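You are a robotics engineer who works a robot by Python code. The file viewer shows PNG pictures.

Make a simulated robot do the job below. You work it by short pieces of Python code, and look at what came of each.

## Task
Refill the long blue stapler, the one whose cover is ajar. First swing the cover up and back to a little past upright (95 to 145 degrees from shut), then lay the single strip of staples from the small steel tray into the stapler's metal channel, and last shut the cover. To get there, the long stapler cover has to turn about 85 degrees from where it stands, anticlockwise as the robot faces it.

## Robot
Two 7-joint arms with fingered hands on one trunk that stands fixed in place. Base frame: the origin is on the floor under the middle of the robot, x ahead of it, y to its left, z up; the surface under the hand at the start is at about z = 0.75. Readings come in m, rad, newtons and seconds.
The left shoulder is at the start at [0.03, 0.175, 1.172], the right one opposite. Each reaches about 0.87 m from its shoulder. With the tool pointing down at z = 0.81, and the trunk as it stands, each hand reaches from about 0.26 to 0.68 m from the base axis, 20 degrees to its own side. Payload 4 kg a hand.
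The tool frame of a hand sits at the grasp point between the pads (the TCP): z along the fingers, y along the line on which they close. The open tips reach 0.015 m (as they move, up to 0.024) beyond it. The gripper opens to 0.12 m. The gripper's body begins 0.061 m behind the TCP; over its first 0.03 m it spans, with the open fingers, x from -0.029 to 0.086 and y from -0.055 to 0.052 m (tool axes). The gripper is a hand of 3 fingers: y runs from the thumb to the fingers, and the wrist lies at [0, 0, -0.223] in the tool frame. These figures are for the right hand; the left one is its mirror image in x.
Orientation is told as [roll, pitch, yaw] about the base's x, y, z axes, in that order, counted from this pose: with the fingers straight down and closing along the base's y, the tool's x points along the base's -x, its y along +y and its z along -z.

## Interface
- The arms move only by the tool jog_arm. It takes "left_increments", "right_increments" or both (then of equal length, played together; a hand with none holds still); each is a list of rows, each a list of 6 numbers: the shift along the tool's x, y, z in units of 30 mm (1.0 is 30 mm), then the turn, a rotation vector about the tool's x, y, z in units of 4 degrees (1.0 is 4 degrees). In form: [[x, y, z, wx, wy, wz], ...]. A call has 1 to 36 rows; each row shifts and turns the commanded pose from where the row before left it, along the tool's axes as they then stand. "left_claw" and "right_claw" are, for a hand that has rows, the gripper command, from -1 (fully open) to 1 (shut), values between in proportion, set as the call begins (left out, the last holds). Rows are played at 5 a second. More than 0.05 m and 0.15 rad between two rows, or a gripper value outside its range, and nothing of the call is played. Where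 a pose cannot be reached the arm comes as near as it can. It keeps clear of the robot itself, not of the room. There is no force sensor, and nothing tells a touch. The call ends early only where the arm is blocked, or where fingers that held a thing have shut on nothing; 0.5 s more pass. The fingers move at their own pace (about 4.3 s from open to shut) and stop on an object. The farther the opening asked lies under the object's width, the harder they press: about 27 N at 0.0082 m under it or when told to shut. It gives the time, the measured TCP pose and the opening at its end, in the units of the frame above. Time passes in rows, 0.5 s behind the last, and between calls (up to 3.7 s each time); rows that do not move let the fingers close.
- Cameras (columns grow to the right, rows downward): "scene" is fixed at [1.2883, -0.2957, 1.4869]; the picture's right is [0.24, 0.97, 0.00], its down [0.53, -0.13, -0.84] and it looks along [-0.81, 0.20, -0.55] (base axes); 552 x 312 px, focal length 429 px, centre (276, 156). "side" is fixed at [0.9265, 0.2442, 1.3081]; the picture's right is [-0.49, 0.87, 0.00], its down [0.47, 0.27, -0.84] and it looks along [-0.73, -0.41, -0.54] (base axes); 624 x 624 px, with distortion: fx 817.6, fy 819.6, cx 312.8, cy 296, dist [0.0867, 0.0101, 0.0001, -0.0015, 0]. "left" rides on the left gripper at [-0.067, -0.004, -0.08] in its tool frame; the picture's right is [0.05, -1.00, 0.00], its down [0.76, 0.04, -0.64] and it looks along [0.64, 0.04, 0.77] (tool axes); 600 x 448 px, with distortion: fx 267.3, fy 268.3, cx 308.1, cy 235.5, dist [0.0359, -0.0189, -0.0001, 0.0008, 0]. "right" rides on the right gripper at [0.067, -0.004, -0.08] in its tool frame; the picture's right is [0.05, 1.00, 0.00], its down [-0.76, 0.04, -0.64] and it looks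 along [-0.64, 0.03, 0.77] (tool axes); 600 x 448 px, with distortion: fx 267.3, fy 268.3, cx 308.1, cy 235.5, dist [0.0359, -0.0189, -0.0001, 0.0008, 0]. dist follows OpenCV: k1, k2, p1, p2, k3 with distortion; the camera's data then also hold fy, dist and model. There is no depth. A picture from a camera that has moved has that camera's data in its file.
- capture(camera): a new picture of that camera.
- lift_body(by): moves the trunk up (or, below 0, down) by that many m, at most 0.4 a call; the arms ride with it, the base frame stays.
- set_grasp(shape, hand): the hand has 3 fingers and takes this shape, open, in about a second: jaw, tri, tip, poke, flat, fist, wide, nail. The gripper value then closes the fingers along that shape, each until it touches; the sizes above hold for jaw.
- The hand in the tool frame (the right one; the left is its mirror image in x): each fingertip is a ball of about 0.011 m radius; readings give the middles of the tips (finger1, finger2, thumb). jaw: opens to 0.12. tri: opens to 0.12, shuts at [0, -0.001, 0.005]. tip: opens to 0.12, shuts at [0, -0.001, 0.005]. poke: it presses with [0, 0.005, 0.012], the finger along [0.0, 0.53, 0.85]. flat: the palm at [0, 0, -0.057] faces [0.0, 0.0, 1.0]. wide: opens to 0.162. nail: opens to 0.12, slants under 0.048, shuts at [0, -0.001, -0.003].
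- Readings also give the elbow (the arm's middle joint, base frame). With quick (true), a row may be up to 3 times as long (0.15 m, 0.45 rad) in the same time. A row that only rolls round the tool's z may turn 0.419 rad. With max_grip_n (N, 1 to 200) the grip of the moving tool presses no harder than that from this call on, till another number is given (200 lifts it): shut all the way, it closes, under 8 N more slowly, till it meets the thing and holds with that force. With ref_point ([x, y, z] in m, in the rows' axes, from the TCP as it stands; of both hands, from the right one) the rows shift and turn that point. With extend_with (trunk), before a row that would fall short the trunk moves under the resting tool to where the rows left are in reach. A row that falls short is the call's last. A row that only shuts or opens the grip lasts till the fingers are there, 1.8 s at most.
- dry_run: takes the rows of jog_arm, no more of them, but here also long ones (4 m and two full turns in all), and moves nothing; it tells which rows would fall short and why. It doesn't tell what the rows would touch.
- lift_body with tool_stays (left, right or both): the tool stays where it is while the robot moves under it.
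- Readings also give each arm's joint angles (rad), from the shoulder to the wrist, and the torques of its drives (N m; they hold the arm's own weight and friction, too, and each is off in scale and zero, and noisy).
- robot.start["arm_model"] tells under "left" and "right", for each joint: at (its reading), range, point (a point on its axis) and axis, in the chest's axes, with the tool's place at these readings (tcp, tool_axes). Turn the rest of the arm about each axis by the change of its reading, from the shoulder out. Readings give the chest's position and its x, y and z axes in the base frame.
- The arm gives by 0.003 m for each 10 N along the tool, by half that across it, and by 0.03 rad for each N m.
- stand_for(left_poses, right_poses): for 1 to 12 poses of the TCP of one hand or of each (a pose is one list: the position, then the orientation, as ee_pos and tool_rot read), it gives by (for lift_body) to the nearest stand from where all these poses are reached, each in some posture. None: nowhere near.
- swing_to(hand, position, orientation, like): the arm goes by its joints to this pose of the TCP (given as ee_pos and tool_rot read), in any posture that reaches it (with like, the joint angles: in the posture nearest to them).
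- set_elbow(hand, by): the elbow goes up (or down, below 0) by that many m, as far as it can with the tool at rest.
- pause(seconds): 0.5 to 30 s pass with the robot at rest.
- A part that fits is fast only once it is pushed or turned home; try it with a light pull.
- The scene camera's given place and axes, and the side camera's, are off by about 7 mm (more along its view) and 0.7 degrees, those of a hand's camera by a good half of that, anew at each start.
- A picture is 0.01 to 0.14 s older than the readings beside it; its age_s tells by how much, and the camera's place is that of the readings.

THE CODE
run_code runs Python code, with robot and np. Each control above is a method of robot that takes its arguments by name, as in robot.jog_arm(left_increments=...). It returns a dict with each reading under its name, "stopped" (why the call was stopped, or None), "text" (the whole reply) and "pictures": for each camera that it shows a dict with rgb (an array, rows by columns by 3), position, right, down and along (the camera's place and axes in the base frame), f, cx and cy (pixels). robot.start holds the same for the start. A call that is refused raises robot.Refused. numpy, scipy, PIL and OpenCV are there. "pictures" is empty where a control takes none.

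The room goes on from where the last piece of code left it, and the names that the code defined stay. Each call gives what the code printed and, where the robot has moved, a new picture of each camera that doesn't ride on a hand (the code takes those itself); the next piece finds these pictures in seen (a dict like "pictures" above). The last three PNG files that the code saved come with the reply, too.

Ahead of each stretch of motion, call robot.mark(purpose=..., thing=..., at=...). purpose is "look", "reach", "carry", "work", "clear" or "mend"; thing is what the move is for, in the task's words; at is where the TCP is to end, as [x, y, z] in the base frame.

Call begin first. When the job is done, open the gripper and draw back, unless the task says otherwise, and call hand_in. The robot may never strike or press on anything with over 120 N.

Request:
begin()

```text
The code runs in /workdir/runs/start0.
time_s: 0.0
left_ee_pos: [0.4237, 0.1446, 1.1035]
left_tool_rot: [0.0, 0.001, 0.0]
left_grip_width: 0.1198
left_shape: jaw
left_fingertips: [[-0.015, 0.0707, 0.0044], [0.0148, 0.0707, 0.0055], [0.0003, -0.0718, 0.0034]]
left_joint angles: [-0.262, 0.33, -0.066, 1.93, -0.387, 0.988, 2.0]
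left_joint torques: [-5.84, -10.03, 2.71, -4.92, -0.03, -0.07, 0.0]
left_elbow: [0.1715, 0.2484, 1.4675]
right_ee_pos: [0.4203, -0.2923, 1.0959]
right_tool_rot: [0.0, 0.0, 0.001]
right_grip_width: 0.1202
right_shape: jaw
right_fingertips: [[0.016, 0.0704, 0.0054], [-0.0145, 0.0694, 0.0056], [0.0003, -0.0721, 0.0026]]
right_joint angles: [0.091, 0.248, -0.07, 1.892, -0.398, 0.983, -1.51]
right_joint torques: [-3.02, -9.81, 2.48, -4.67, -0.02, 0.09, -0.03]
right_elbow: [0.1446, -0.2974, 1.4619]
trunk travel left (down, up): [-0.233, 0.307]
chest position: [0.0008, 0.0003, 1.1709]
chest axes: [[1.0, -0.0002, -0.0003], [0.0002, 1.0, 0.0], [0.0003, 0.0, 1.0]]
at 0 s; pictures: scene, side
```

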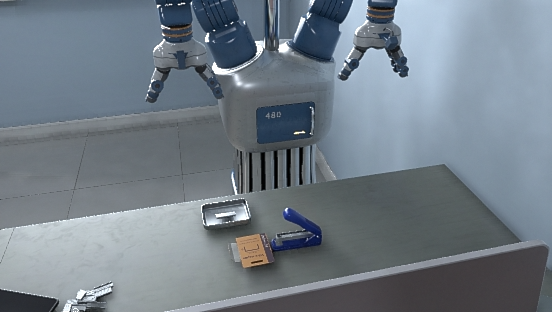

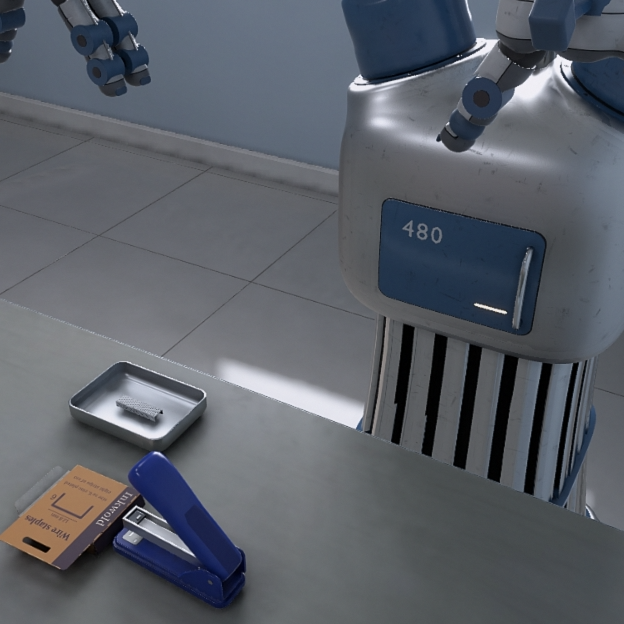

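```python
from PIL import Image
import cv2
print(robot.start.keys())
P={}
for c in ['scene','side','left','right']:
    r=robot.capture(camera=c)
    P[c]=r['pictures'][c]
    print(c,{k:v for k,v in P[c].items() if k!='rgb'})
def save(name,img,box=None,s=1):
    im=Image.fromarray(np.asarray(img).astype(np.uint8))
    if box: im=im.crop(box)
    if s!=1: im=im.resize((int(im.width*s),int(im.height*s)),Image.LANCZOS)
    im.save(name)
save('a.png',P['side']['rgb'],(0,340,280,624),4)
save('l.png',P['left']['rgb'],None,2)
save('r.png',P['right']['rgb'],None,2)
print(robot.start['arm_model'])
```

```text
dict_keys(['stopped', 'text', 'time_s', 'left_ee_pos', 'left_tool_rot', 'left_grip_width', 'left_shape', 'left_fingertips', 'left_joint angles', 'left_joint torques', 'left_elbow', 'right_ee_pos', 'right_tool_rot', 'right_grip_width', 'right_shape', 'right_fingertips', 'right_joint angles', 'right_joint torques', 'right_elbow', 'trunk travel left (down, up)', 'chest position', 'chest axes', 'pictures', 'arm_model'])
scene {'position': array([ 1.2883, -0.2957,  1.4869]), 'right': array([0.2387, 0.9711, 0.    ]), 'down': array([ 0.5332, -0.131 , -0.8358]), 'along': array([-0.8116,  0.1995, -0.5491]), 'f': 428.6, 'cx': 276.0, 'cy': 156.0, 'age_s': 0.086}
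side {'position': array([0.9265, 0.2442, 1.3081]), 'right': array([-0.4917,  0.8708,  0.    ]), 'down': array([ 0.4697,  0.2652, -0.8421]), 'along': array([-0.7333, -0.414 , -0.5394]), 'f': 817.6, 'cx': 312.8, 'cy': 296.0, 'fy': 819.6, 'dist': array([ 0.0867,  0.0101,  0.0001, -0.0015,  0.    ]), 'model': 'radial', 'age_s': 0.069}
left {'position': array([0.4895, 0.1407, 1.1846]), 'right': array([-5.350e-02, -9.986e-01,  6.000e-04]), 'down': array([-0.7637,  0.0413,  0.6442]), 'along': array([-0.6433,  0.034 , -0.7649]), 'f': 267.3, 'cx': 308.1, 'cy': 235.5, 'fy': 268.3, 'dist': array([ 0.0359, -0.0189, -0.0001,  0.0008,  0.    ]), 'model': 'radial', 'age_s': 0.091}
right {'position': array([ 0.3537, -0.2961,  1.1754]), 'right': array([-5.190e-02,  9.987e-01, -9.000e-04]), 'down': array([0.7645, 0.0404, 0.6433]), 'along': array([ 0.6425,  0.0327, -0.7656]), 'f': 267.3, 'cx': 308.1, 'cy': 235.5, 'fy': 268.3, 'dist': array([ 0.0359, -0.0189, -0.0001,  0.0008,  0.    ]), 'model': 'radial', 'age_s': 0.077}
{'left': {'at': [-0.26145, 0.32969, -0.06685, 1.93103, -0.38764, 0.98873, 2.00015], 'range': [[-2.25147, 2.25147], [-1.46608, 2.05949], [-2.56563, 2.56563], [0.03491, 2.56563], [-2.86234, 2.86234], [-2.00713, 2.00713], [-3.00197, 3.00197]], 'point': [[0.0297, 0.1201, -0.1501], [0.0296, 0.175, 0.0002], [0.0608, 0.1996, 0.0918], [0.1671, 0.2468, 0.2969], [0.264, 0.2173, 0.2707], [0.4227, 0.1446, 0.1559], [0.4227, 0.1446, 0.0859]], 'axis': [[-0.0003, 0.3429, 0.9394], [0.2586, 0.9074, -0.3312], [-0.3125, -0.2458, -0.9176], [0.1969, 0.9282, -0.3157], [-0.7596, 0.348, 0.5495], [0.4166, 0.9091, 0.0001], [-0.0003, 0.0001, 1.0]], 'slides': [False, False, False, False, False, False, False], 'tcp': [0.4228, 0.1446, -0.0667], 'tool_axes': [[-1.0, 0.0003, -0.0003], [0.0003, 1.0, -0.0001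], [0.0003, -0.0001, -1.0]]}, 'right': {'at': [0.09041, 0.24871, -0.07034, 1.89124, -0.39706, 0.98314, -1.50971], 'range': [[-2.25147, 2.25147], [-1.46608, 2.05949], [-2.56563, 2.56563], [0.03491, 2.56563], [-2.86234, 2.86234], [-2.00713, 2.00713], [-3.00197, 3.00197]], 'point': [[0.0297, -0.1201, -0.1501], [0.0296, -0.175, 0.0002], [0.0541, -0.2103, 0.0904], [0.1455, -0.2948, 0.2905], [0.2464, -0.3026, 0.2636], [0.42, -0.292, 0.1479], [0.42, -0.2919, 0.0779]], 'axis': [[0.0003, 0.3429, -0.9394], [0.0901, 0.9355, 0.3415], [0.2448, -0.3532, 0.903], [0.1577, 0.9334, 0.3224], [0.8309, 0.051, -0.5541], [-0.061, 0.9981, 0.0004], [0.0003, 0.0004, -1.0]], 'slides': [False, False, False, False, False, False, False], 'tcp': [0.42, -0.2919, -0.0747], 'tool_axes': [[-1.0, 0.0001, -0.0003], [0.0001, 1.0, 0.0004], [0.0003, 0.0004, -1.0]]}}
at 0 s; pictures: a.png, l.png, r.png
```

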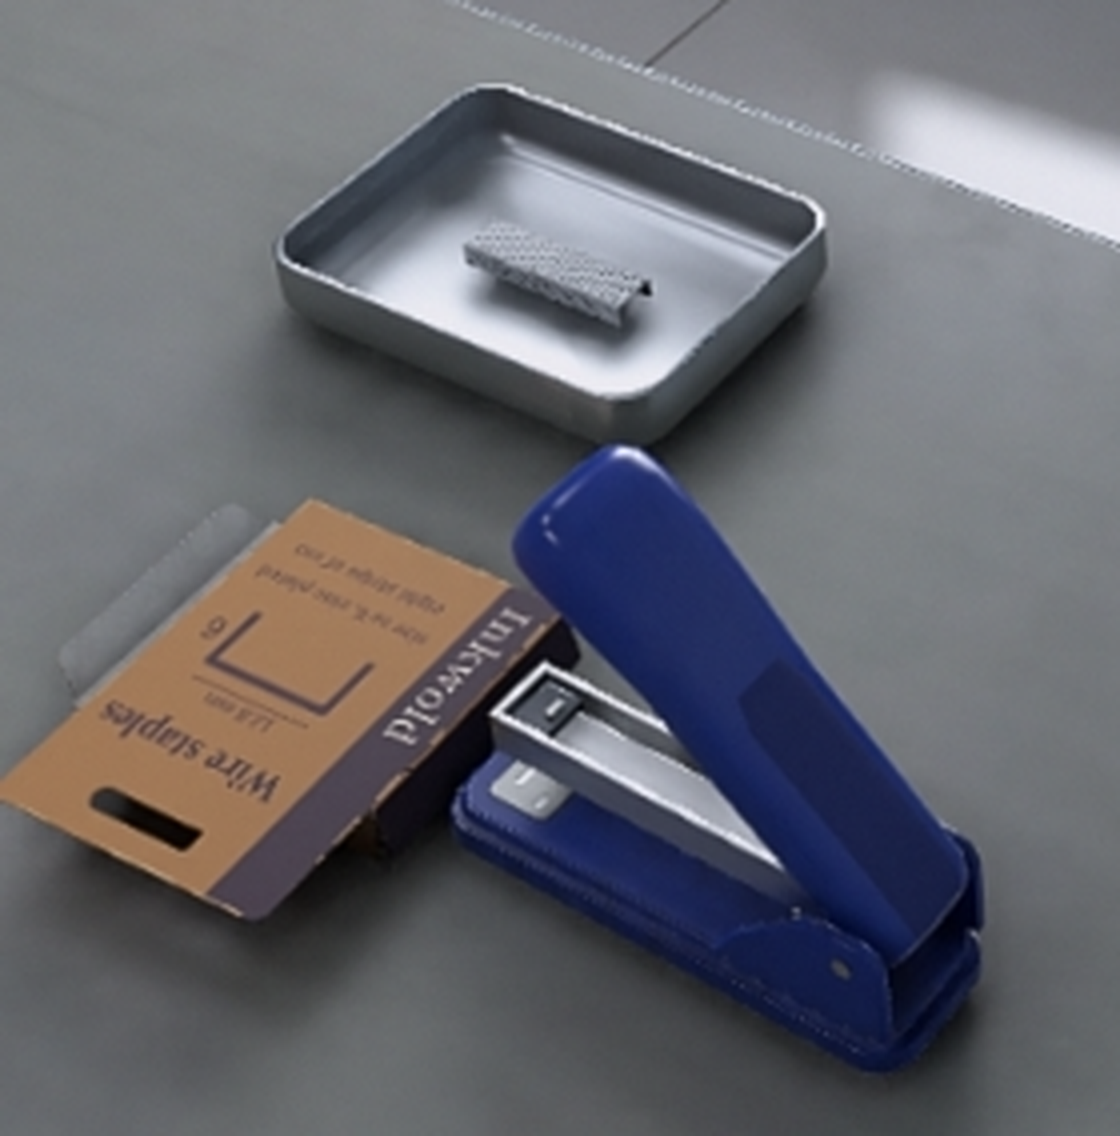

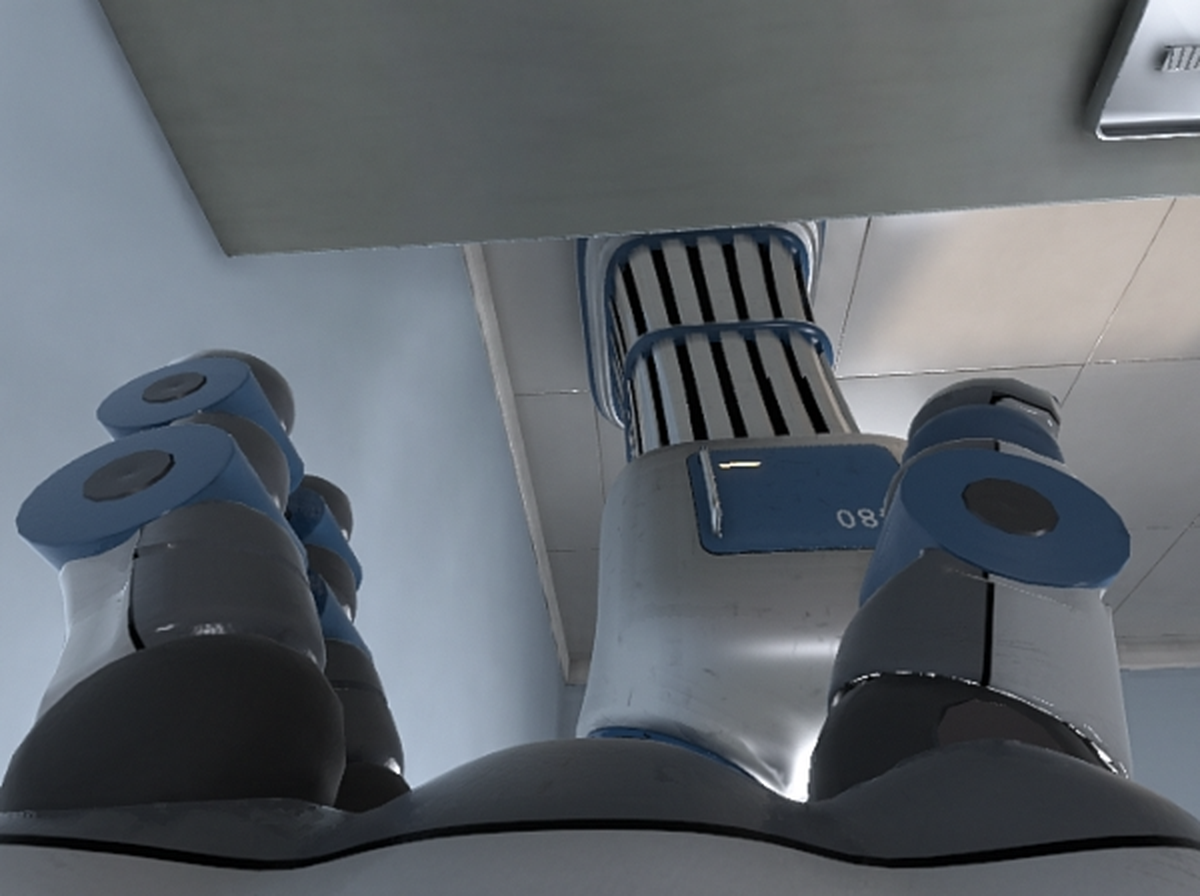

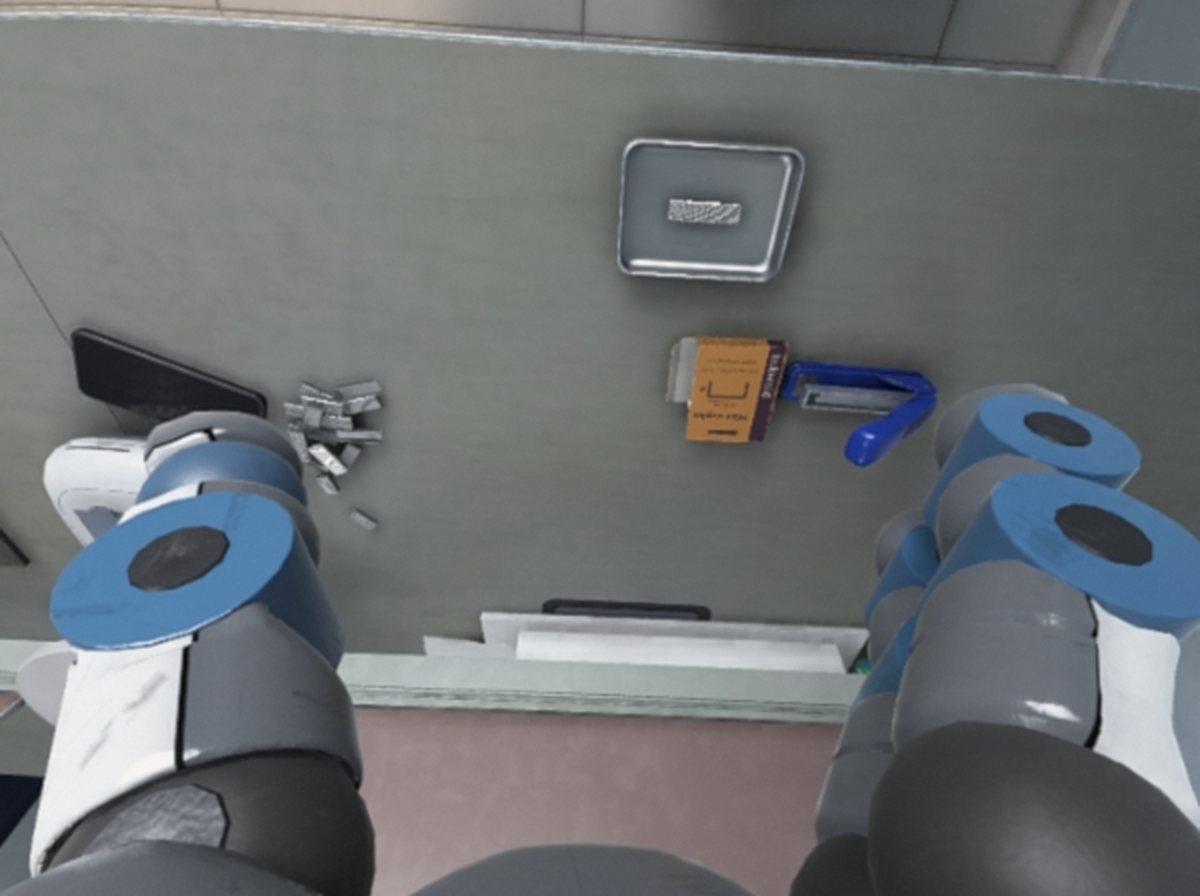

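```python
from PIL import ImageDraw
def crop(name,img,box,s,grid=10):
    im=Image.fromarray(np.asarray(img).astype(np.uint8)).crop(box)
    im=im.resize((int(im.width*s),int(im.height*s)),Image.BICUBIC)
    d=ImageDraw.Draw(im)
    if grid:
        for x in range((box[0]//grid+1)*grid,box[2],grid):
            X=(x-box[0]+0.5)*s
            d.line([(X,0),(X,8)],fill=(255,255,0)); d.text((X-8,10),str(x),fill=(255,255,0))
            for y in range((box[1]//grid+1)*grid,box[3],grid):
                Y=(y-box[1]+0.5)*s
                d.ellipse([X-1,Y-1,X+1,Y+1],fill=(255,255,0))
        for y in range((box[1]//grid+1)*grid,box[3],grid):
            Y=(y-box[1]+0.5)*s
            d.line([(0,Y),(8,Y)],fill=(255,255,0)); d.text((10,Y-5),str(y),fill=(255,255,0))
    im.save(name); return im
def avg(cam,n=6):
    ps=[robot.capture(camera=cam)['pictures'][cam] for i in range(n)]
    p=dict(ps[0]); p['rgb']=np.mean([q['rgb'].astype(float) for q in ps],axis=0)
    print(cam,np.std([q['rgb'].astype(float) for q in ps],axis=0).mean())
    return p
for c in ['scene','side','right']: P[c]=avg(c)
crop('a.png',P['scene']['rgb'],(190,185,340,280),8)
crop('b.png',P['side']['rgb'],(100,440,260,620),7)
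crop('c.png',P['right']['rgb'],(300,60,480,245),6)
```

```text
scene 0.6771195351945296
side 0.661454637265763
right 3.4606163934760983
at 0 s; pictures: a.png, b.png, c.png
```

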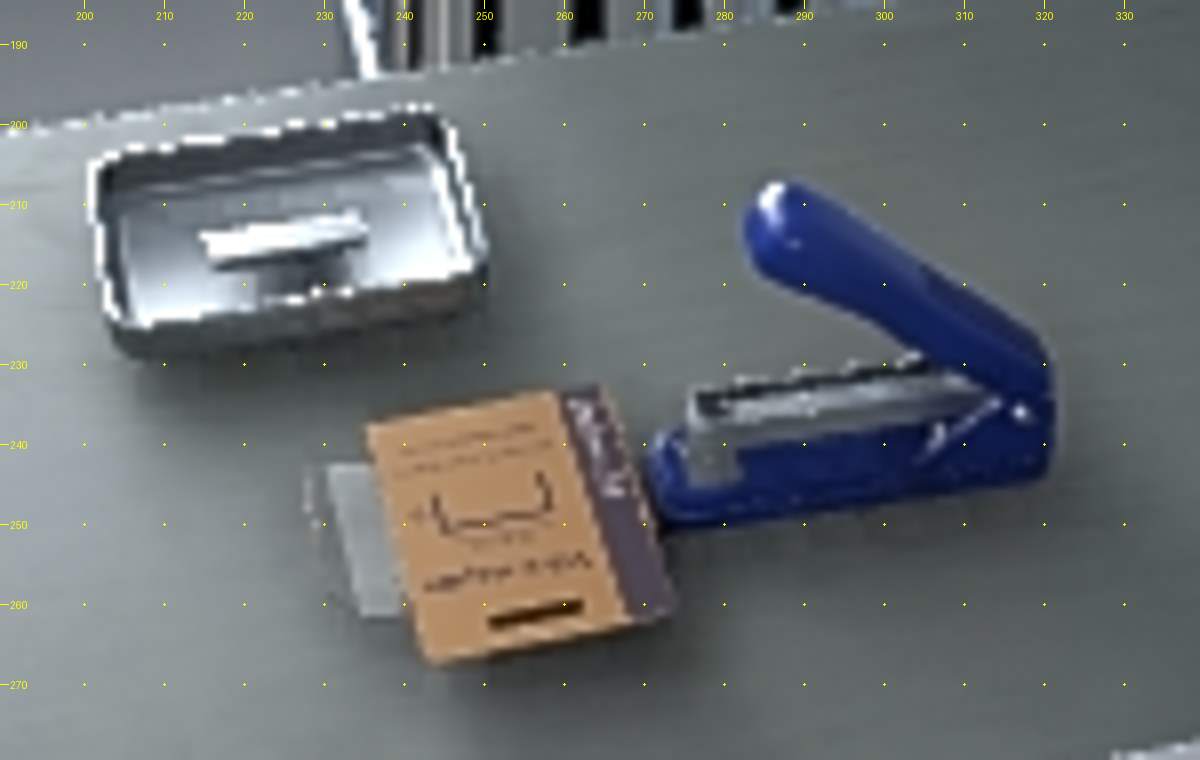

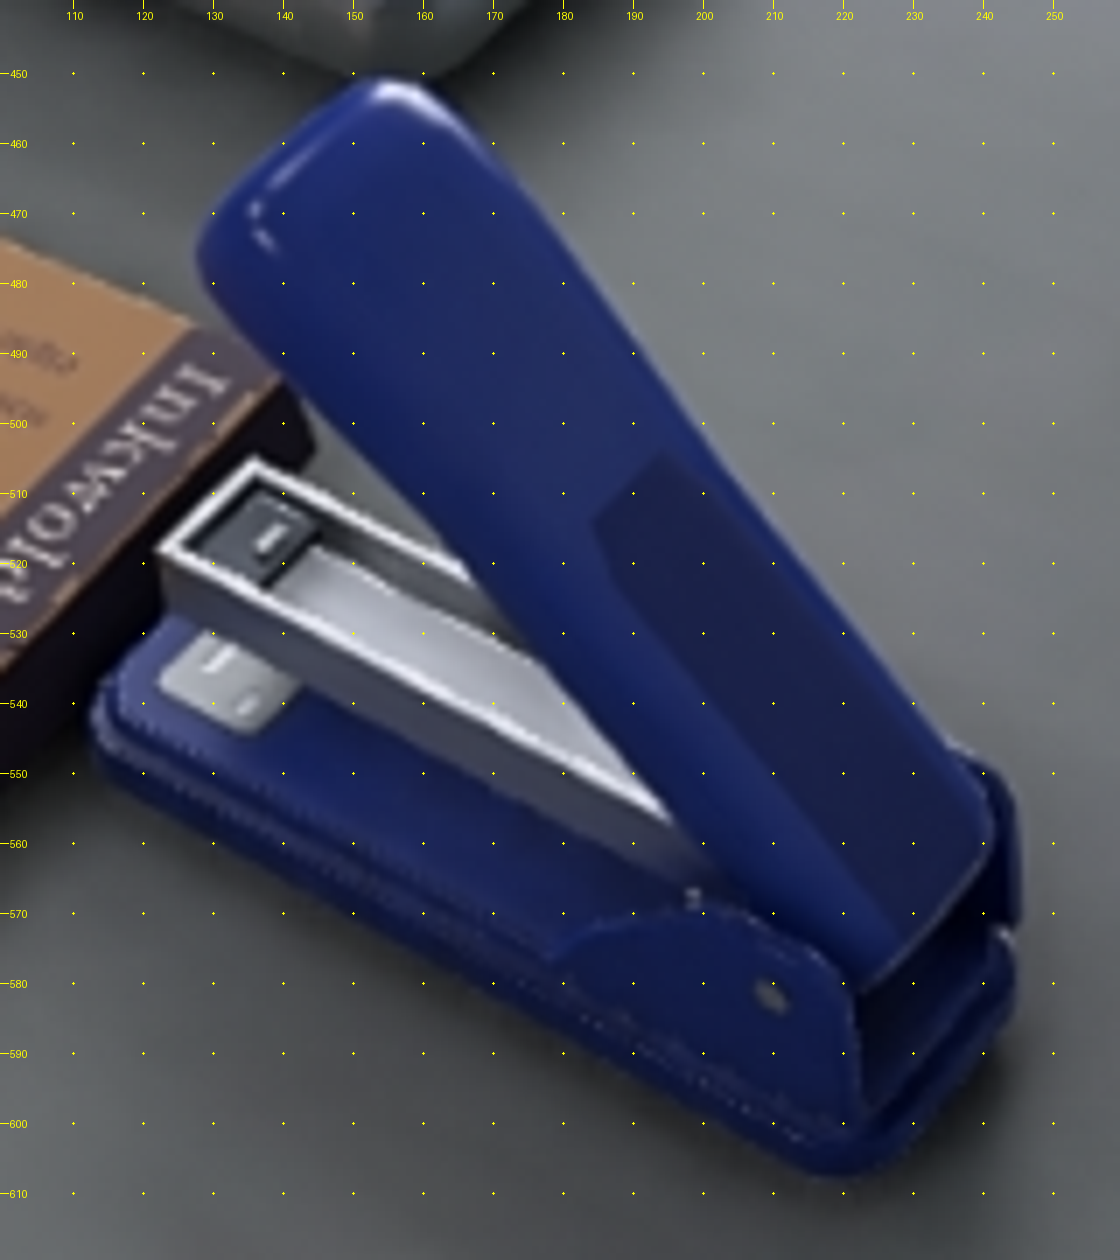

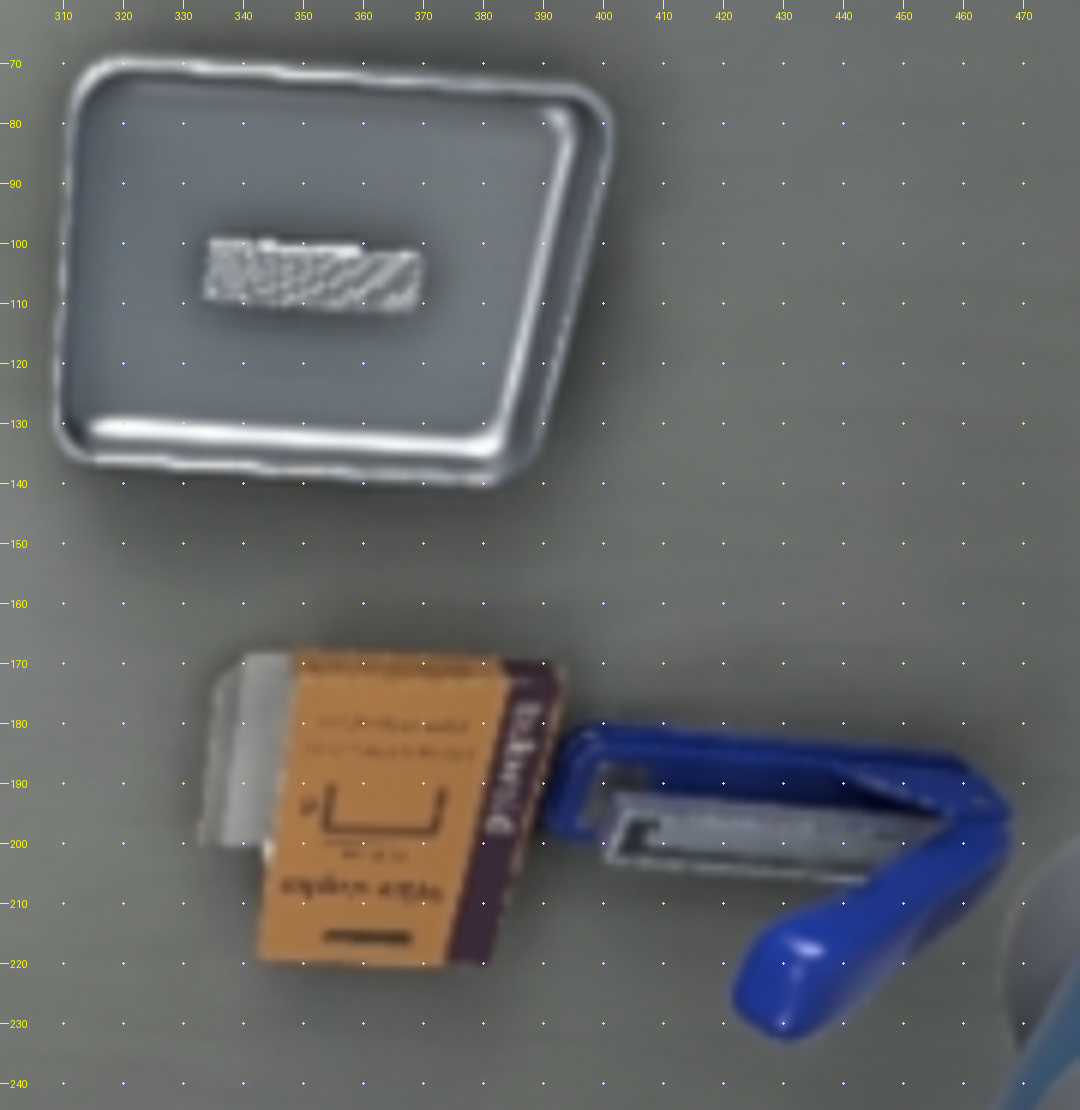

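```python
crop('a.png',P['side']['rgb'],(60,350,220,460),7)
crop('b.png',P['side']['rgb'],(0,450,160,580),7)
from scipy.spatial.transform import Rotation as Rot
def camR(p):
    R=np.array([p['right'],p['down'],p['along']]).T
    U,S,Vt=np.linalg.svd(R); return U@Vt
def Kd(p):
    return np.array([[p['f'],0,p['cx']],[0,p.get('fy',p['f']),p['cy']],[0,0,1.]]),np.array(p.get('dist',np.zeros(5)),float)
def ray(p,uv):
    K,D=Kd(p)
    n=cv2.undistortPointsIter(np.array([[uv]],float),K,D,None,None,(3,50,1e-10))[0,0]
    d=camR(p)@np.array([n[0],n[1],1]); return np.array(p['position'],float),d/np.linalg.norm(d)
def proj(p,X):
    X=np.atleast_2d(np.array(X,float)); K,D=Kd(p)
    Y=(X-p['position'])@camR(p)
    return cv2.projectPoints(Y,np.zeros(3),np.zeros(3),K,D)[0][:,0]
def onz(p,uv,z):
    o,d=ray(p,uv); return o+d*(z-o[2])/d[2]
def tri(obs):
    A=np.zeros((3,3));b=np.zeros(3)
    for p,uv in obs:
        o,d=ray(p,uv);M=np.eye(3)-np.outer(d,d);A+=M;b+=M@o
    X=np.linalg.solve(A,b)
    return X,[np.round(proj(p,X)[0]-uv,1) for p,uv in obs]
np.set_printoptions(precision=4,suppress=True)
F={'ch_far':dict(side=(122,517.7),scene=(276.5,238),right=(400.3,203.3)),
'ch_near':dict(side=(135.8,505),scene=(275.5,232.7),right=(402,193.8)),
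'pin_far':dict(side=(209.7,581.7),scene=(317,236)),
'cov_tip':dict(side=(143,463),scene=(285,212),right=(429,224)),
'strip':dict(side=(139.5,405),scene=(225,213.5),right=(351.5,105.7)),
'slot':dict(side=(36.5,545),scene=(256.3,261.3),right=(360.7,215.5)),
}
for k,v in F.items(): print(k,*tri([(P[c],uv) for c,uv in v.items()]))
```

```text
ch_far [ 0.5943 -0.1248  0.7925] [array([-3.2,  0. ]), array([-0.4,  0.3]), array([ 2. , -0.8])]
ch_near [ 0.5771 -0.1246  0.7913] [array([-2.6, -0.3]), array([-1.1,  0.9]), array([ 3.2, -0.5])]
pin_far [ 0.603  -0.0286  0.7844] [array([ 0.2, -1.5]), array([0.2, 0.4])]
cov_tip [ 0.5861 -0.1019  0.8579] [array([-4.1, -1.3]), array([0.2, 0.6]), array([ 2.1, -1.2])]
strip [ 0.454  -0.2259  0.767 ] [array([-1.7, -1. ]), array([-0.8,  0.8]), array([ 3. , -0.9])]
slot [ 0.6359 -0.181   0.7734] [array([-3.5, -1.3]), array([-0.4,  0.7]), array([ 2.1, -0.9])]
at 0 s; pictures: a.png, b.png
```

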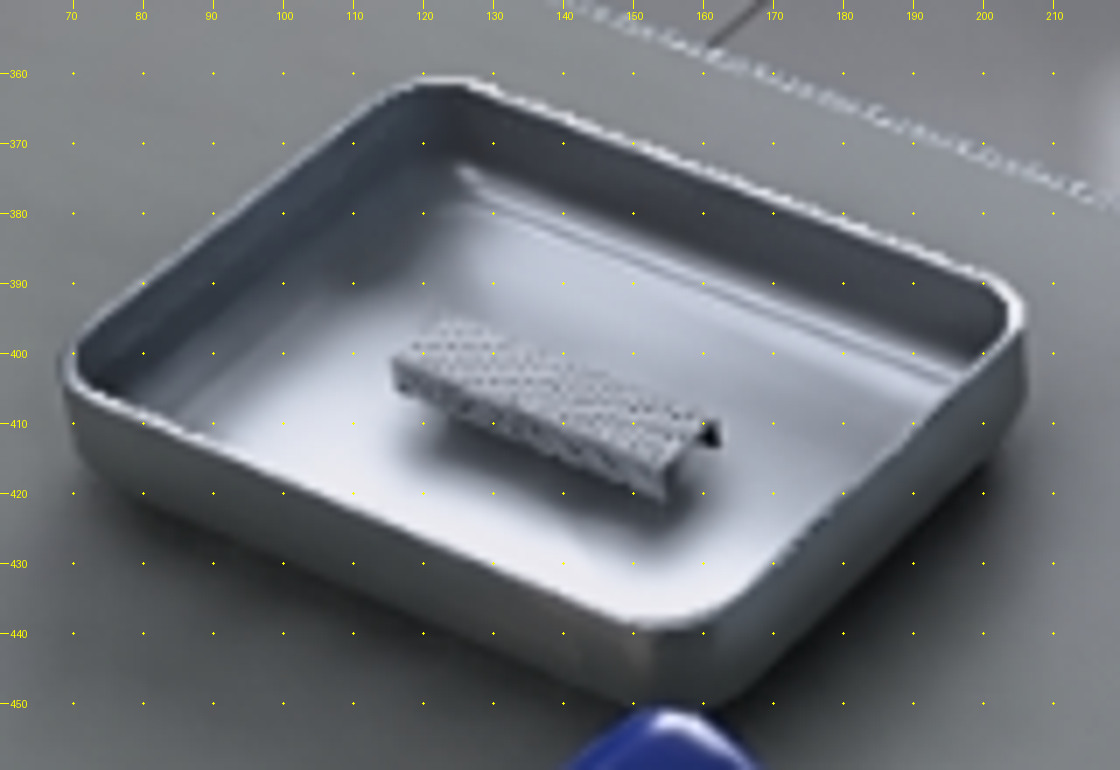

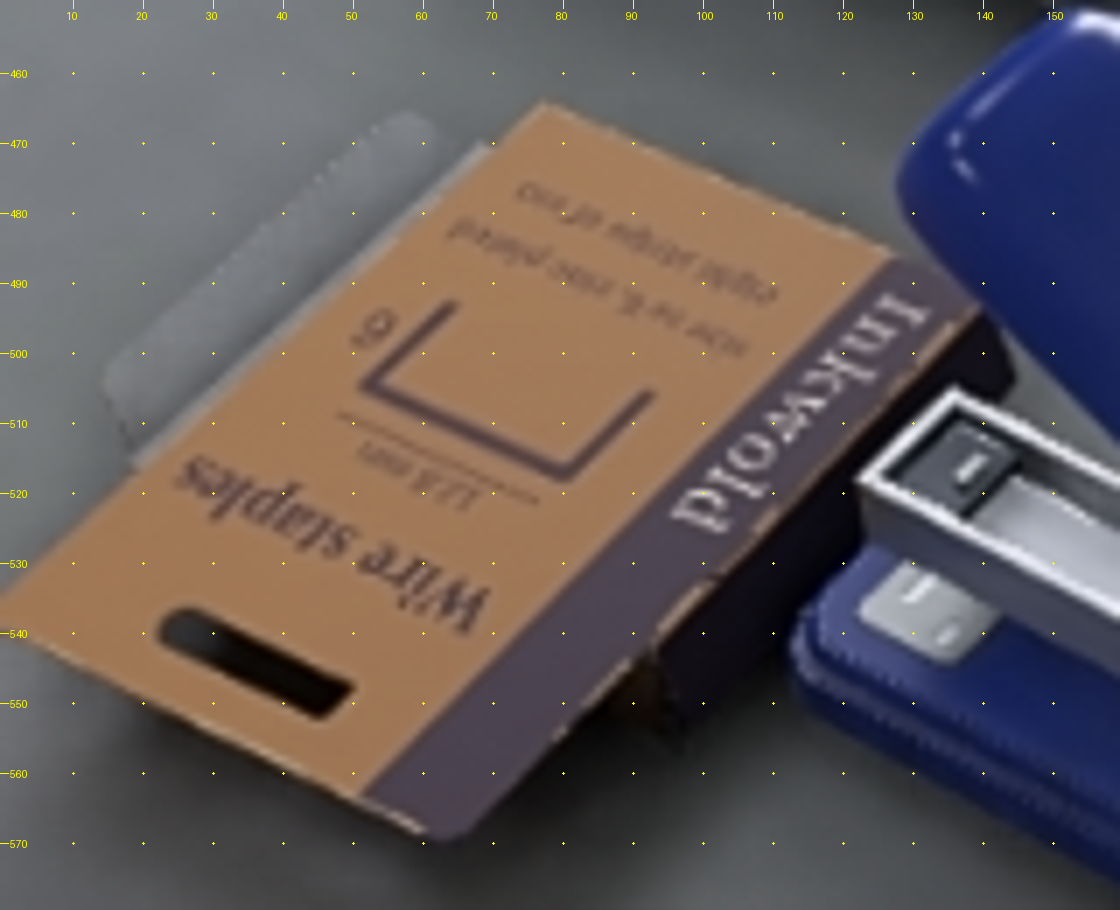

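```python
R0=np.diag([-1.,1,-1])
def toolR(rpy): return Rot.from_euler('xyz',rpy).as_matrix()@R0
def rpy_of(R): return Rot.from_matrix(R@R0.T).as_euler('xyz')
def tips(r,h): return np.array(r[h+'_ee_pos'])+np.array(r[h+'_fingertips'])@toolR(r[h+'_tool_rot']).T
def crop2(name,p,box,s,pts=(),balls=(),lines=(),grid=10,gamma=1.0):
    img=255*(np.clip(np.asarray(p['rgb'],float),0,255)/255)**gamma
    im=crop(name,img,box,s,grid); d=ImageDraw.Draw(im)
    T=lambda uv:((uv[0]-box[0]+.5)*s,(uv[1]-box[1]+.5)*s)
    for X in pts:
        u,v=T(proj(p,X)[0]); d.line([(u-5,v),(u+5,v)],fill=(255,0,0)); d.line([(u,v-5),(u,v+5)],fill=(255,0,0))
    for X,rad in balls:
        w=np.array(X)-p['position']; w/=np.linalg.norm(w); a=np.cross(w,[0.1,0.2,1]); a/=np.linalg.norm(a); b=np.cross(w,a)
        c=[T(q) for q in proj(p,[X+rad*(a*np.cos(t)+b*np.sin(t)) for t in np.linspace(0,2*np.pi,40)])]
        d.line(c,fill=(0,255,0))
    for L in lines:
        d.line([T(q) for q in proj(p,L)],fill=(255,0,0))
    im.save(name); return im
S=robot.start
bl=[(t,0.011) for h in ['left','right'] for t in tips(S,h)]
i1=crop2('a.png',P['side'],(0,0,170,120),5,balls=bl,gamma=0.7)
i2=crop2('a.png',P['side'],(400,50,570,170),5,balls=bl,gamma=0.7)
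im=Image.new('RGB',(850,1200)); im.paste(i1,(0,0)); im.paste(i2,(0,600)); im.save('a.png')
crop2('b.png',P['scene'],(130,20,420,120),5,balls=bl,gamma=0.7)
crop2('c.png',P['right'],(0,150,600,448),2.5,balls=bl[3:],gamma=0.7,grid=50)
```

```text
at 0 s; pictures: a.png, b.png, c.png
```

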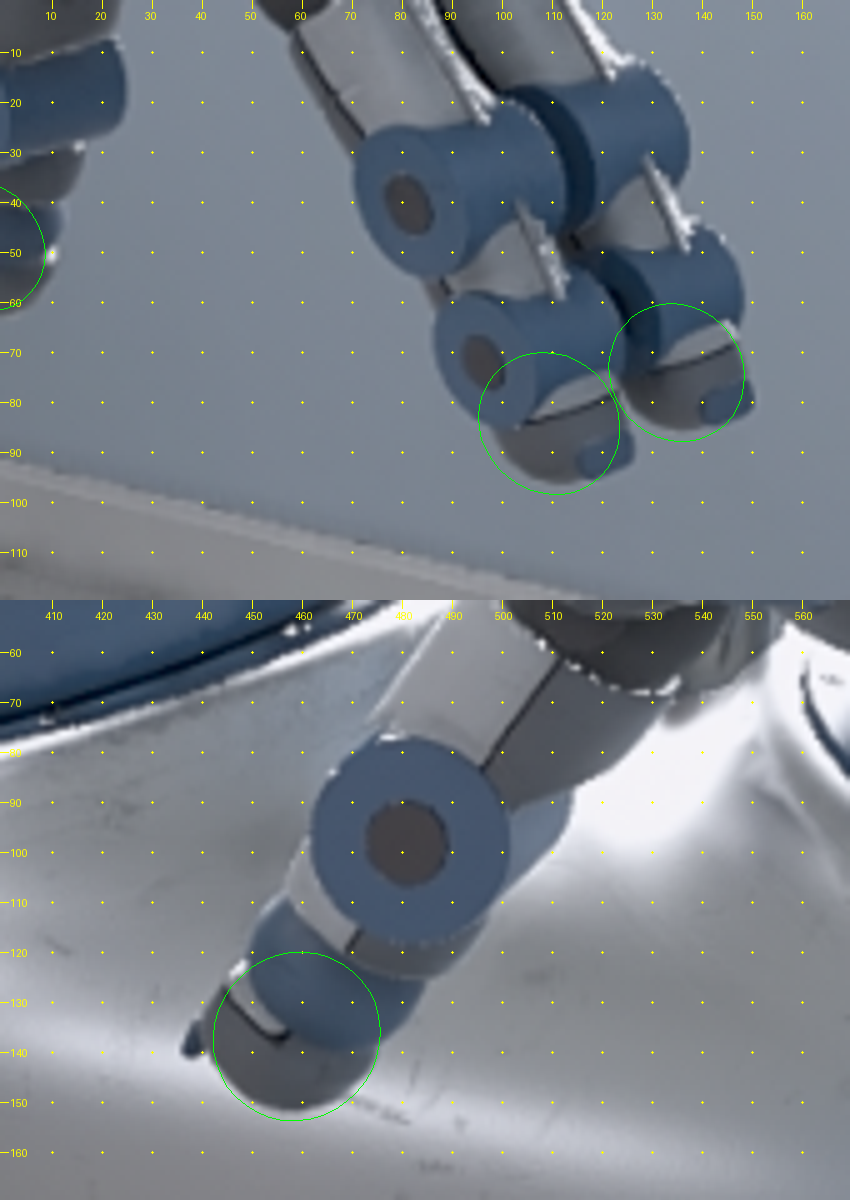

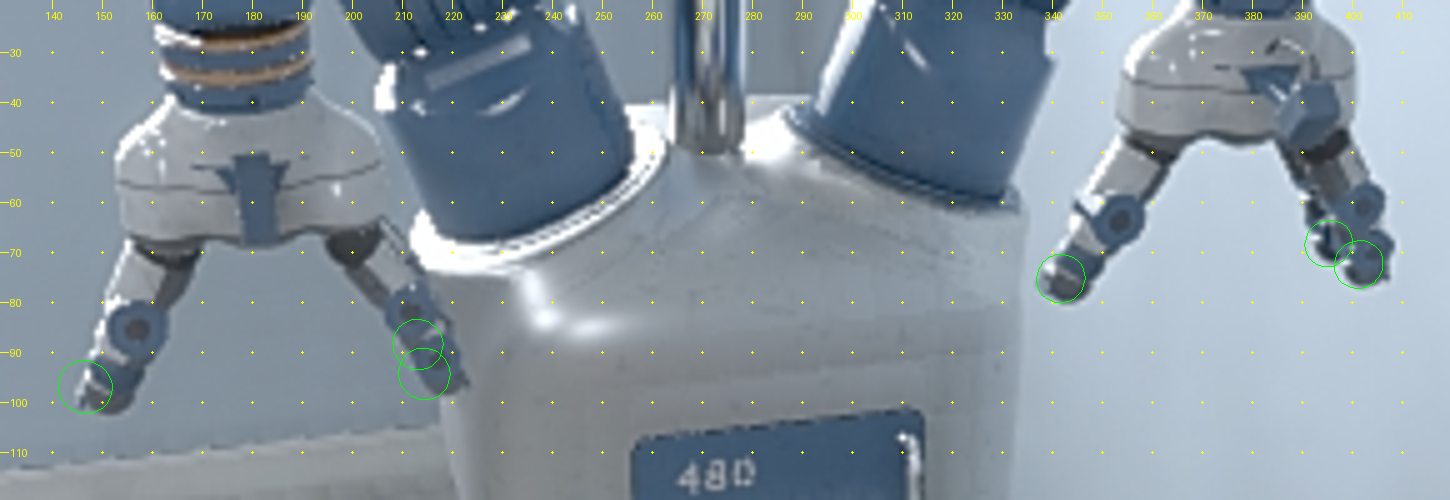

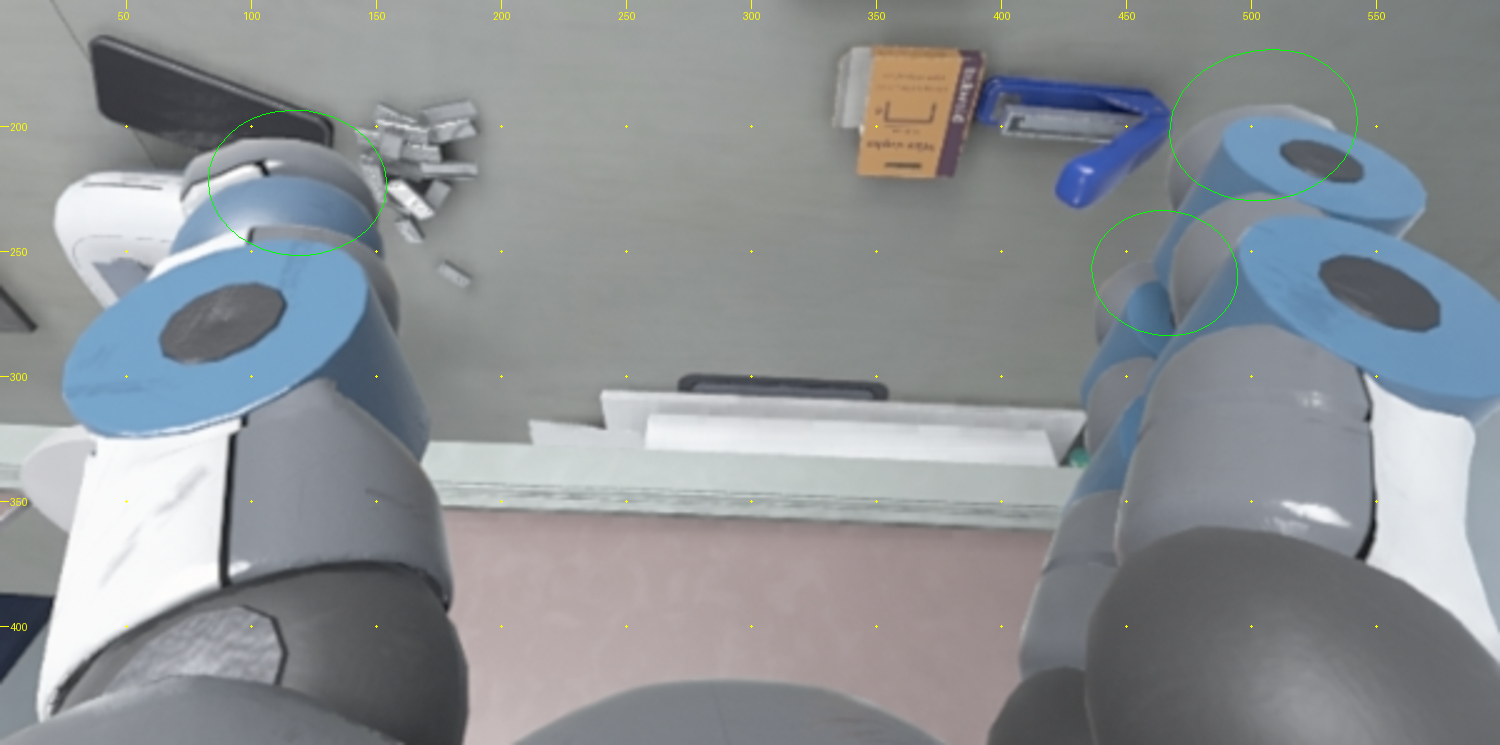

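```python
from scipy.optimize import least_squares
V={'scene':dict(P['scene'],cam='scene'),'side':dict(P['side'],cam='side'),'r0':dict(P['right'],cam='right')}
OBS={'ch_far':dict(side=(122,517.7),scene=(276.5,238),r0=(400.3,203.3)),
'ch_near':dict(side=(135.8,505),scene=(275.5,232.7),r0=(402,193.8)),
'pin_far':dict(side=(209.7,581.7),scene=(317,236)),
'slot':dict(side=(36,544.2),scene=(256.3,261.3),r0=(360.7,215.6)),
'B1':dict(side=(77.3,463.7),scene=(235.2,237.5),r0=(348.7,171.7)),
'B2':dict(side=(127.3,486),scene=(259.3,233.3),r0=(384.3,173)),
'B3':dict(side=(50.7,563.3),scene=(267.8,262.3),r0=(373.7,220.3)),
'U1':dict(side=(52,504.3),scene=(245,250.8),r0=(353.7,197.7)),
'U2':dict(side=(80,517.6),scene=(258,248.3),r0=(372.2,198.2)),
'S_fm':dict(side=(115.5,400.7),r0=(333.5,109.3)),
'S_fp':dict(side=(153.7,416.7),r0=(369,111.3)),
'S_np':dict(side=(162,409),r0=(370,102),scene=(234.5,210.5)),
}
KN=[('side',tips(S,'right')[1],(110.5,82.7),1.5),('side',tips(S,'right')[0],(135.5,72.3),1.5),('side',tips(S,'left')[2],(457.7,135.2),1.5),
('scene',tips(S,'right')[2],(150.7,97.5),0.8),('scene',tips(S,'left')[2],(342.2,75.3),0.8),('scene',tips(S,'right')[1],(217.5,93.8),1.0),
('r0',tips(S,'right')[0],(504,221),5),('r0',tips(S,'right')[1],(466,278),5),('r0',tips(S,'right')[2],(112,234),5)]
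CAMS=['scene','side','right']
def corr(p,c):
    R=camR(p); q=dict(p); q['position']=np.array(p['position'])+R@c[:3]
    R2=R@Rot.from_rotvec(c[3:]).as_matrix(); q['right'],q['down'],q['along']=R2.T; return q
def BA(verbose=True):
    names=list(OBS); X0=[tri([(V[v],uv) for v,uv in OBS[n].items()])[0] for n in names]
    sig={'scene':[.005,.005,.015]+[.008]*3,'side':[.005,.005,.012]+[.008]*3,'right':[.004,.004,.005]+[.005]*3}
    def res(x):
        C={c:x[6*i:6*i+6] for i,c in enumerate(CAMS)}; X=x[6*len(CAMS):].reshape(-1,3)
        W={v:corr(p,C[p['cam']]) for v,p in V.items()}
        r=[C[c]/sig[c] for c in CAMS]
        for n,Xi in zip(names,X):
            for v,uv in OBS[n].items(): r.append((proj(W[v],Xi)[0]-uv)/0.6)
        for v,Xi,uv,s in KN: r.append((proj(W[v],Xi)[0]-uv)/s)
        return np.concatenate(r)
    o=least_squares(res,np.r_[np.zeros(6*len(CAMS)),np.ravel(X0)],x_scale=0.01,loss='soft_l1')
    C={c:o.x[6*i:6*i+6] for i,c in enumerate(CAMS)}; X=dict(zip(names,o.x[6*len(CAMS):].reshape(-1,3)))
    W={v:corr(p,C[p['cam']]) for v,p in V.items()}
    if verbose:
        print(o.cost,C)
        for n in names: print(n,X[n],{v:np.round(proj(W[v],X[n])[0]-uv,1).tolist() for v,uv in OBS[n].items()})
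        print([np.round(proj(W[v],Xi)[0]-uv,1).tolist() for v,Xi,uv,s in KN])
    return C,X,W
C,X,W=BA()
print('cov tip',tri([(W['side'],(143,463)),(W['scene'],(285,212)),(W['r0'],(429,224))]))
def onx(p,uv,x):
    o,d=ray(p,uv); return o+d*(x-o[0])/d[0]
xf=X['ch_far'][0]
for uv in [(122,517.7),(122.5,527),(194,556.5),(180,559)]: print(uv,onx(W['side'],uv,xf))
xp=X['pin_far'][0]
for uv in [(118,552),(215,607),(222,598),(220,580),(177,577)]: print(uv,onx(W['side'],uv,xp))
for uv in [(128,478),(222,581),(165,519),(200,562)]: print(uv,onx(W['side'],uv,xf+0.004))
```

```text
9.472086572123098 {'scene': array([ 0.    , -0.0008, -0.0168, -0.0035, -0.0036, -0.0008]), 'side': array([-0.0015,  0.0009, -0.0042, -0.0018,  0.0023,  0.0004]), 'right': array([ 0.0011, -0.0064,  0.0026,  0.0031, -0.0005, -0.0031])}
ch_far [ 0.5915 -0.1266  0.7841] {'side': [-0.2, 0.1], 'scene': [0.1, -0.3], 'r0': [0.2, -0.2]}
ch_near [ 0.5742 -0.1267  0.7827] {'side': [-0.1, -0.0], 'scene': [-0.7, 0.4], 'r0': [1.1, -0.0]}
pin_far [ 0.6031 -0.0302  0.7765] {'side': [0.0, -0.1], 'scene': [0.2, 0.5]}
slot [ 0.6341 -0.1836  0.7647] {'side': [-0.1, 0.0], 'scene': [0.2, -0.1], 'r0': [0.0, -0.2]}
B1 [ 0.5486 -0.2191  0.7648] {'side': [0.1, -0.0], 'scene': [-0.2, 0.1], 'r0': [0.0, 0.1]}
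B2 [ 0.5481 -0.1604  0.7647] {'side': [0.2, -0.0], 'scene': [-0.5, 0.2], 'r0': [0.0, 0.2]}
B3 [ 0.643  -0.1583  0.7655] {'side': [-0.1, 0.1], 'scene': [0.5, -0.5], 'r0': [-0.3, -0.2]}
U1 [ 0.5965 -0.2031  0.7654] {'side': [-0.1, 0.1], 'scene': [0.1, -0.2], 'r0': [-0.0, -0.1]}
U2 [ 0.5961 -0.1713  0.7653] {'side': [0.1, 0.0], 'scene': [0.4, -0.2], 'r0': [-0.5, 0.0]}
S_fm [ 0.4572 -0.2544  0.7583] {'side': [-0.0, 0.0], 'r0': [0.0, -0.0]}
S_fp [ 0.4576 -0.204   0.7584] {'side': [0.4, -0.0], 'r0': [-0.5, 0.3]}
S_np [ 0.4449 -0.2042  0.7589] {'side': [-0.1, -0.1], 'r0': [0.3, -0.1], 'scene': [-0.0, 0.4]}
[[-0.2, 0.1], [0.1, 0.4], [0.2, -0.0], [-0.1, -0.7], [0.1, 0.1], [-0.4, 0.4], [0.9, -2.5], [-0.8, -2.7], [1.0, 6.0]]
cov tip (array([ 0.5831, -0.1037,  0.8504]), [array([-1.1, -1.2]), array([0.4, 0.2]), array([ 0.1, -0.5])])
(122, 517.7) [ 0.5915 -0.1264  0.7843]
(122.5, 527) [ 0.5915 -0.1276  0.7727]
(194, 556.5) [ 0.5915 -0.0536  0.7792]
(180, 559) [ 0.5915 -0.0685  0.7675]
(118, 552) [ 0.6031 -0.125   0.7558]
(215, 607) [ 0.6031 -0.0272  0.7483]
(222, 598) [ 0.6031 -0.0195  0.764 ]
(220, 580) [ 0.6031 -0.02    0.7845]
(177, 577) [ 0.6031 -0.0632  0.7618]
(128, 478) [ 0.5955 -0.1083  0.8417]
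(222, 581) [ 0.5955 -0.0242  0.7724]
(165, 519) [ 0.5955 -0.0754  0.8137]
(200, 562) [ 0.5955 -0.0445  0.7823]
at 0 s; pictures: none, as the robot has not moved
```

```python
from scipy.spatial.transform import Slerp
from scipy.interpolate import CubicSpline
CMD={h:(np.array(S[h+'_ee_pos']),toolR(S[h+'_tool_rot'])) for h in ['left','right']}
def rows_for(h,poses):
    p,R=CMD[h]; rows=[]
    for q,Q in poses:
        rows.append(np.r_[R.T@(q-p)/0.03,Rot.from_matrix(R.T@Q).as_rotvec()/np.radians(4)].tolist()); p,R=np.array(q),Q
    return rows
def show(r,h='right'):
    print('t',r['time_s'],'stopped',r['stopped'])
    for k in ['ee_pos','tool_rot','grip_width','fingertips','joint angles','joint torques']: print(' ',k,r[h+'_'+k])
    print('  cmd',CMD[h][0],rpy_of(CMD[h][1]),'chest',r['chest position'])
def go(h,poses,claw=None,**kw):
    global last
    a={h+'_increments':rows_for(h,poses)}
    if claw is not None: a[h+'_claw']=claw
    last=robot.jog_arm(**a,**kw); CMD[h]=(np.array(poses[-1][0]),poses[-1][1]); show(last,h); return last
def ease(n):
    t=np.arange(1,n+1)/n; return t*t*(3-2*t)
def bez(ctrl,s):
    c=[np.array(x,float) for x in ctrl]
    while len(c)>1: c=[a*(1-s)+b*s for a,b in zip(c[:-1],c[1:])]
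    return c[0]
def path(h,q,Q,n,via=(),rot_end=1.0):
    p,R=CMD[h]; sl=Slerp([0,1],Rot.from_matrix([R,Q]))
    return [(bez([p,*via,q],s),sl(min(1,s/rot_end)).as_matrix()) for s in ease(n)]
Rp=toolR([np.radians(27),0,0])
pre=np.array([0.583,-0.140,0.838])
robot.mark(purpose='reach',thing='long stapler cover',at=pre.tolist())
r=robot.set_grasp(shape='poke',hand='right'); show(r)
print(Rp)
pp=path('right',pre,Rp,18,via=[(0.57,-0.20,0.90)])
print(robot.dry_run(right_increments=rows_for('right',pp))['text'])
p=robot.capture(camera='right')['pictures']['right']; save('r.png',p['rgb'],None,2)
p=robot.capture(camera='scene')['pictures']['scene']; crop2('b.png',corr(p,C['scene']),(130,20,240,120),8,balls=[(t,0.011) for t in tips(r,'right')],gamma=0.7)
```

```text
t 1.6 stopped None
  ee_pos [0.4203, -0.2923, 1.0959]
  tool_rot [0.0, 0.0, 0.001]
  grip_width 0.0001
  fingertips [[0.0154, 0.026, -0.0161], [-0.0141, 0.0249, -0.0149], [0.001, 0.0009, 0.0015]]
  joint angles [0.091, 0.248, -0.07, 1.892, -0.398, 0.983, -1.51]
  joint torques [-2.87, -9.78, 2.58, -4.61, 0.01, 0.07, -0.04]
  cmd [ 0.4203 -0.2923  1.0959] [0.    0.    0.001] chest [0.0008, 0.0003, 1.1709]
[[-1.     0.     0.   ]
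 [ 0.     0.891  0.454]
 [ 0.     0.454 -0.891]]
every row is in reach
right fingertips at the last pose, as now bent (base frame): [[0.568, -0.124, 0.865], [0.598, -0.124, 0.863], [0.583, -0.138, 0.838]]
at 2 s; pictures: scene, side, r.png, b.png
```

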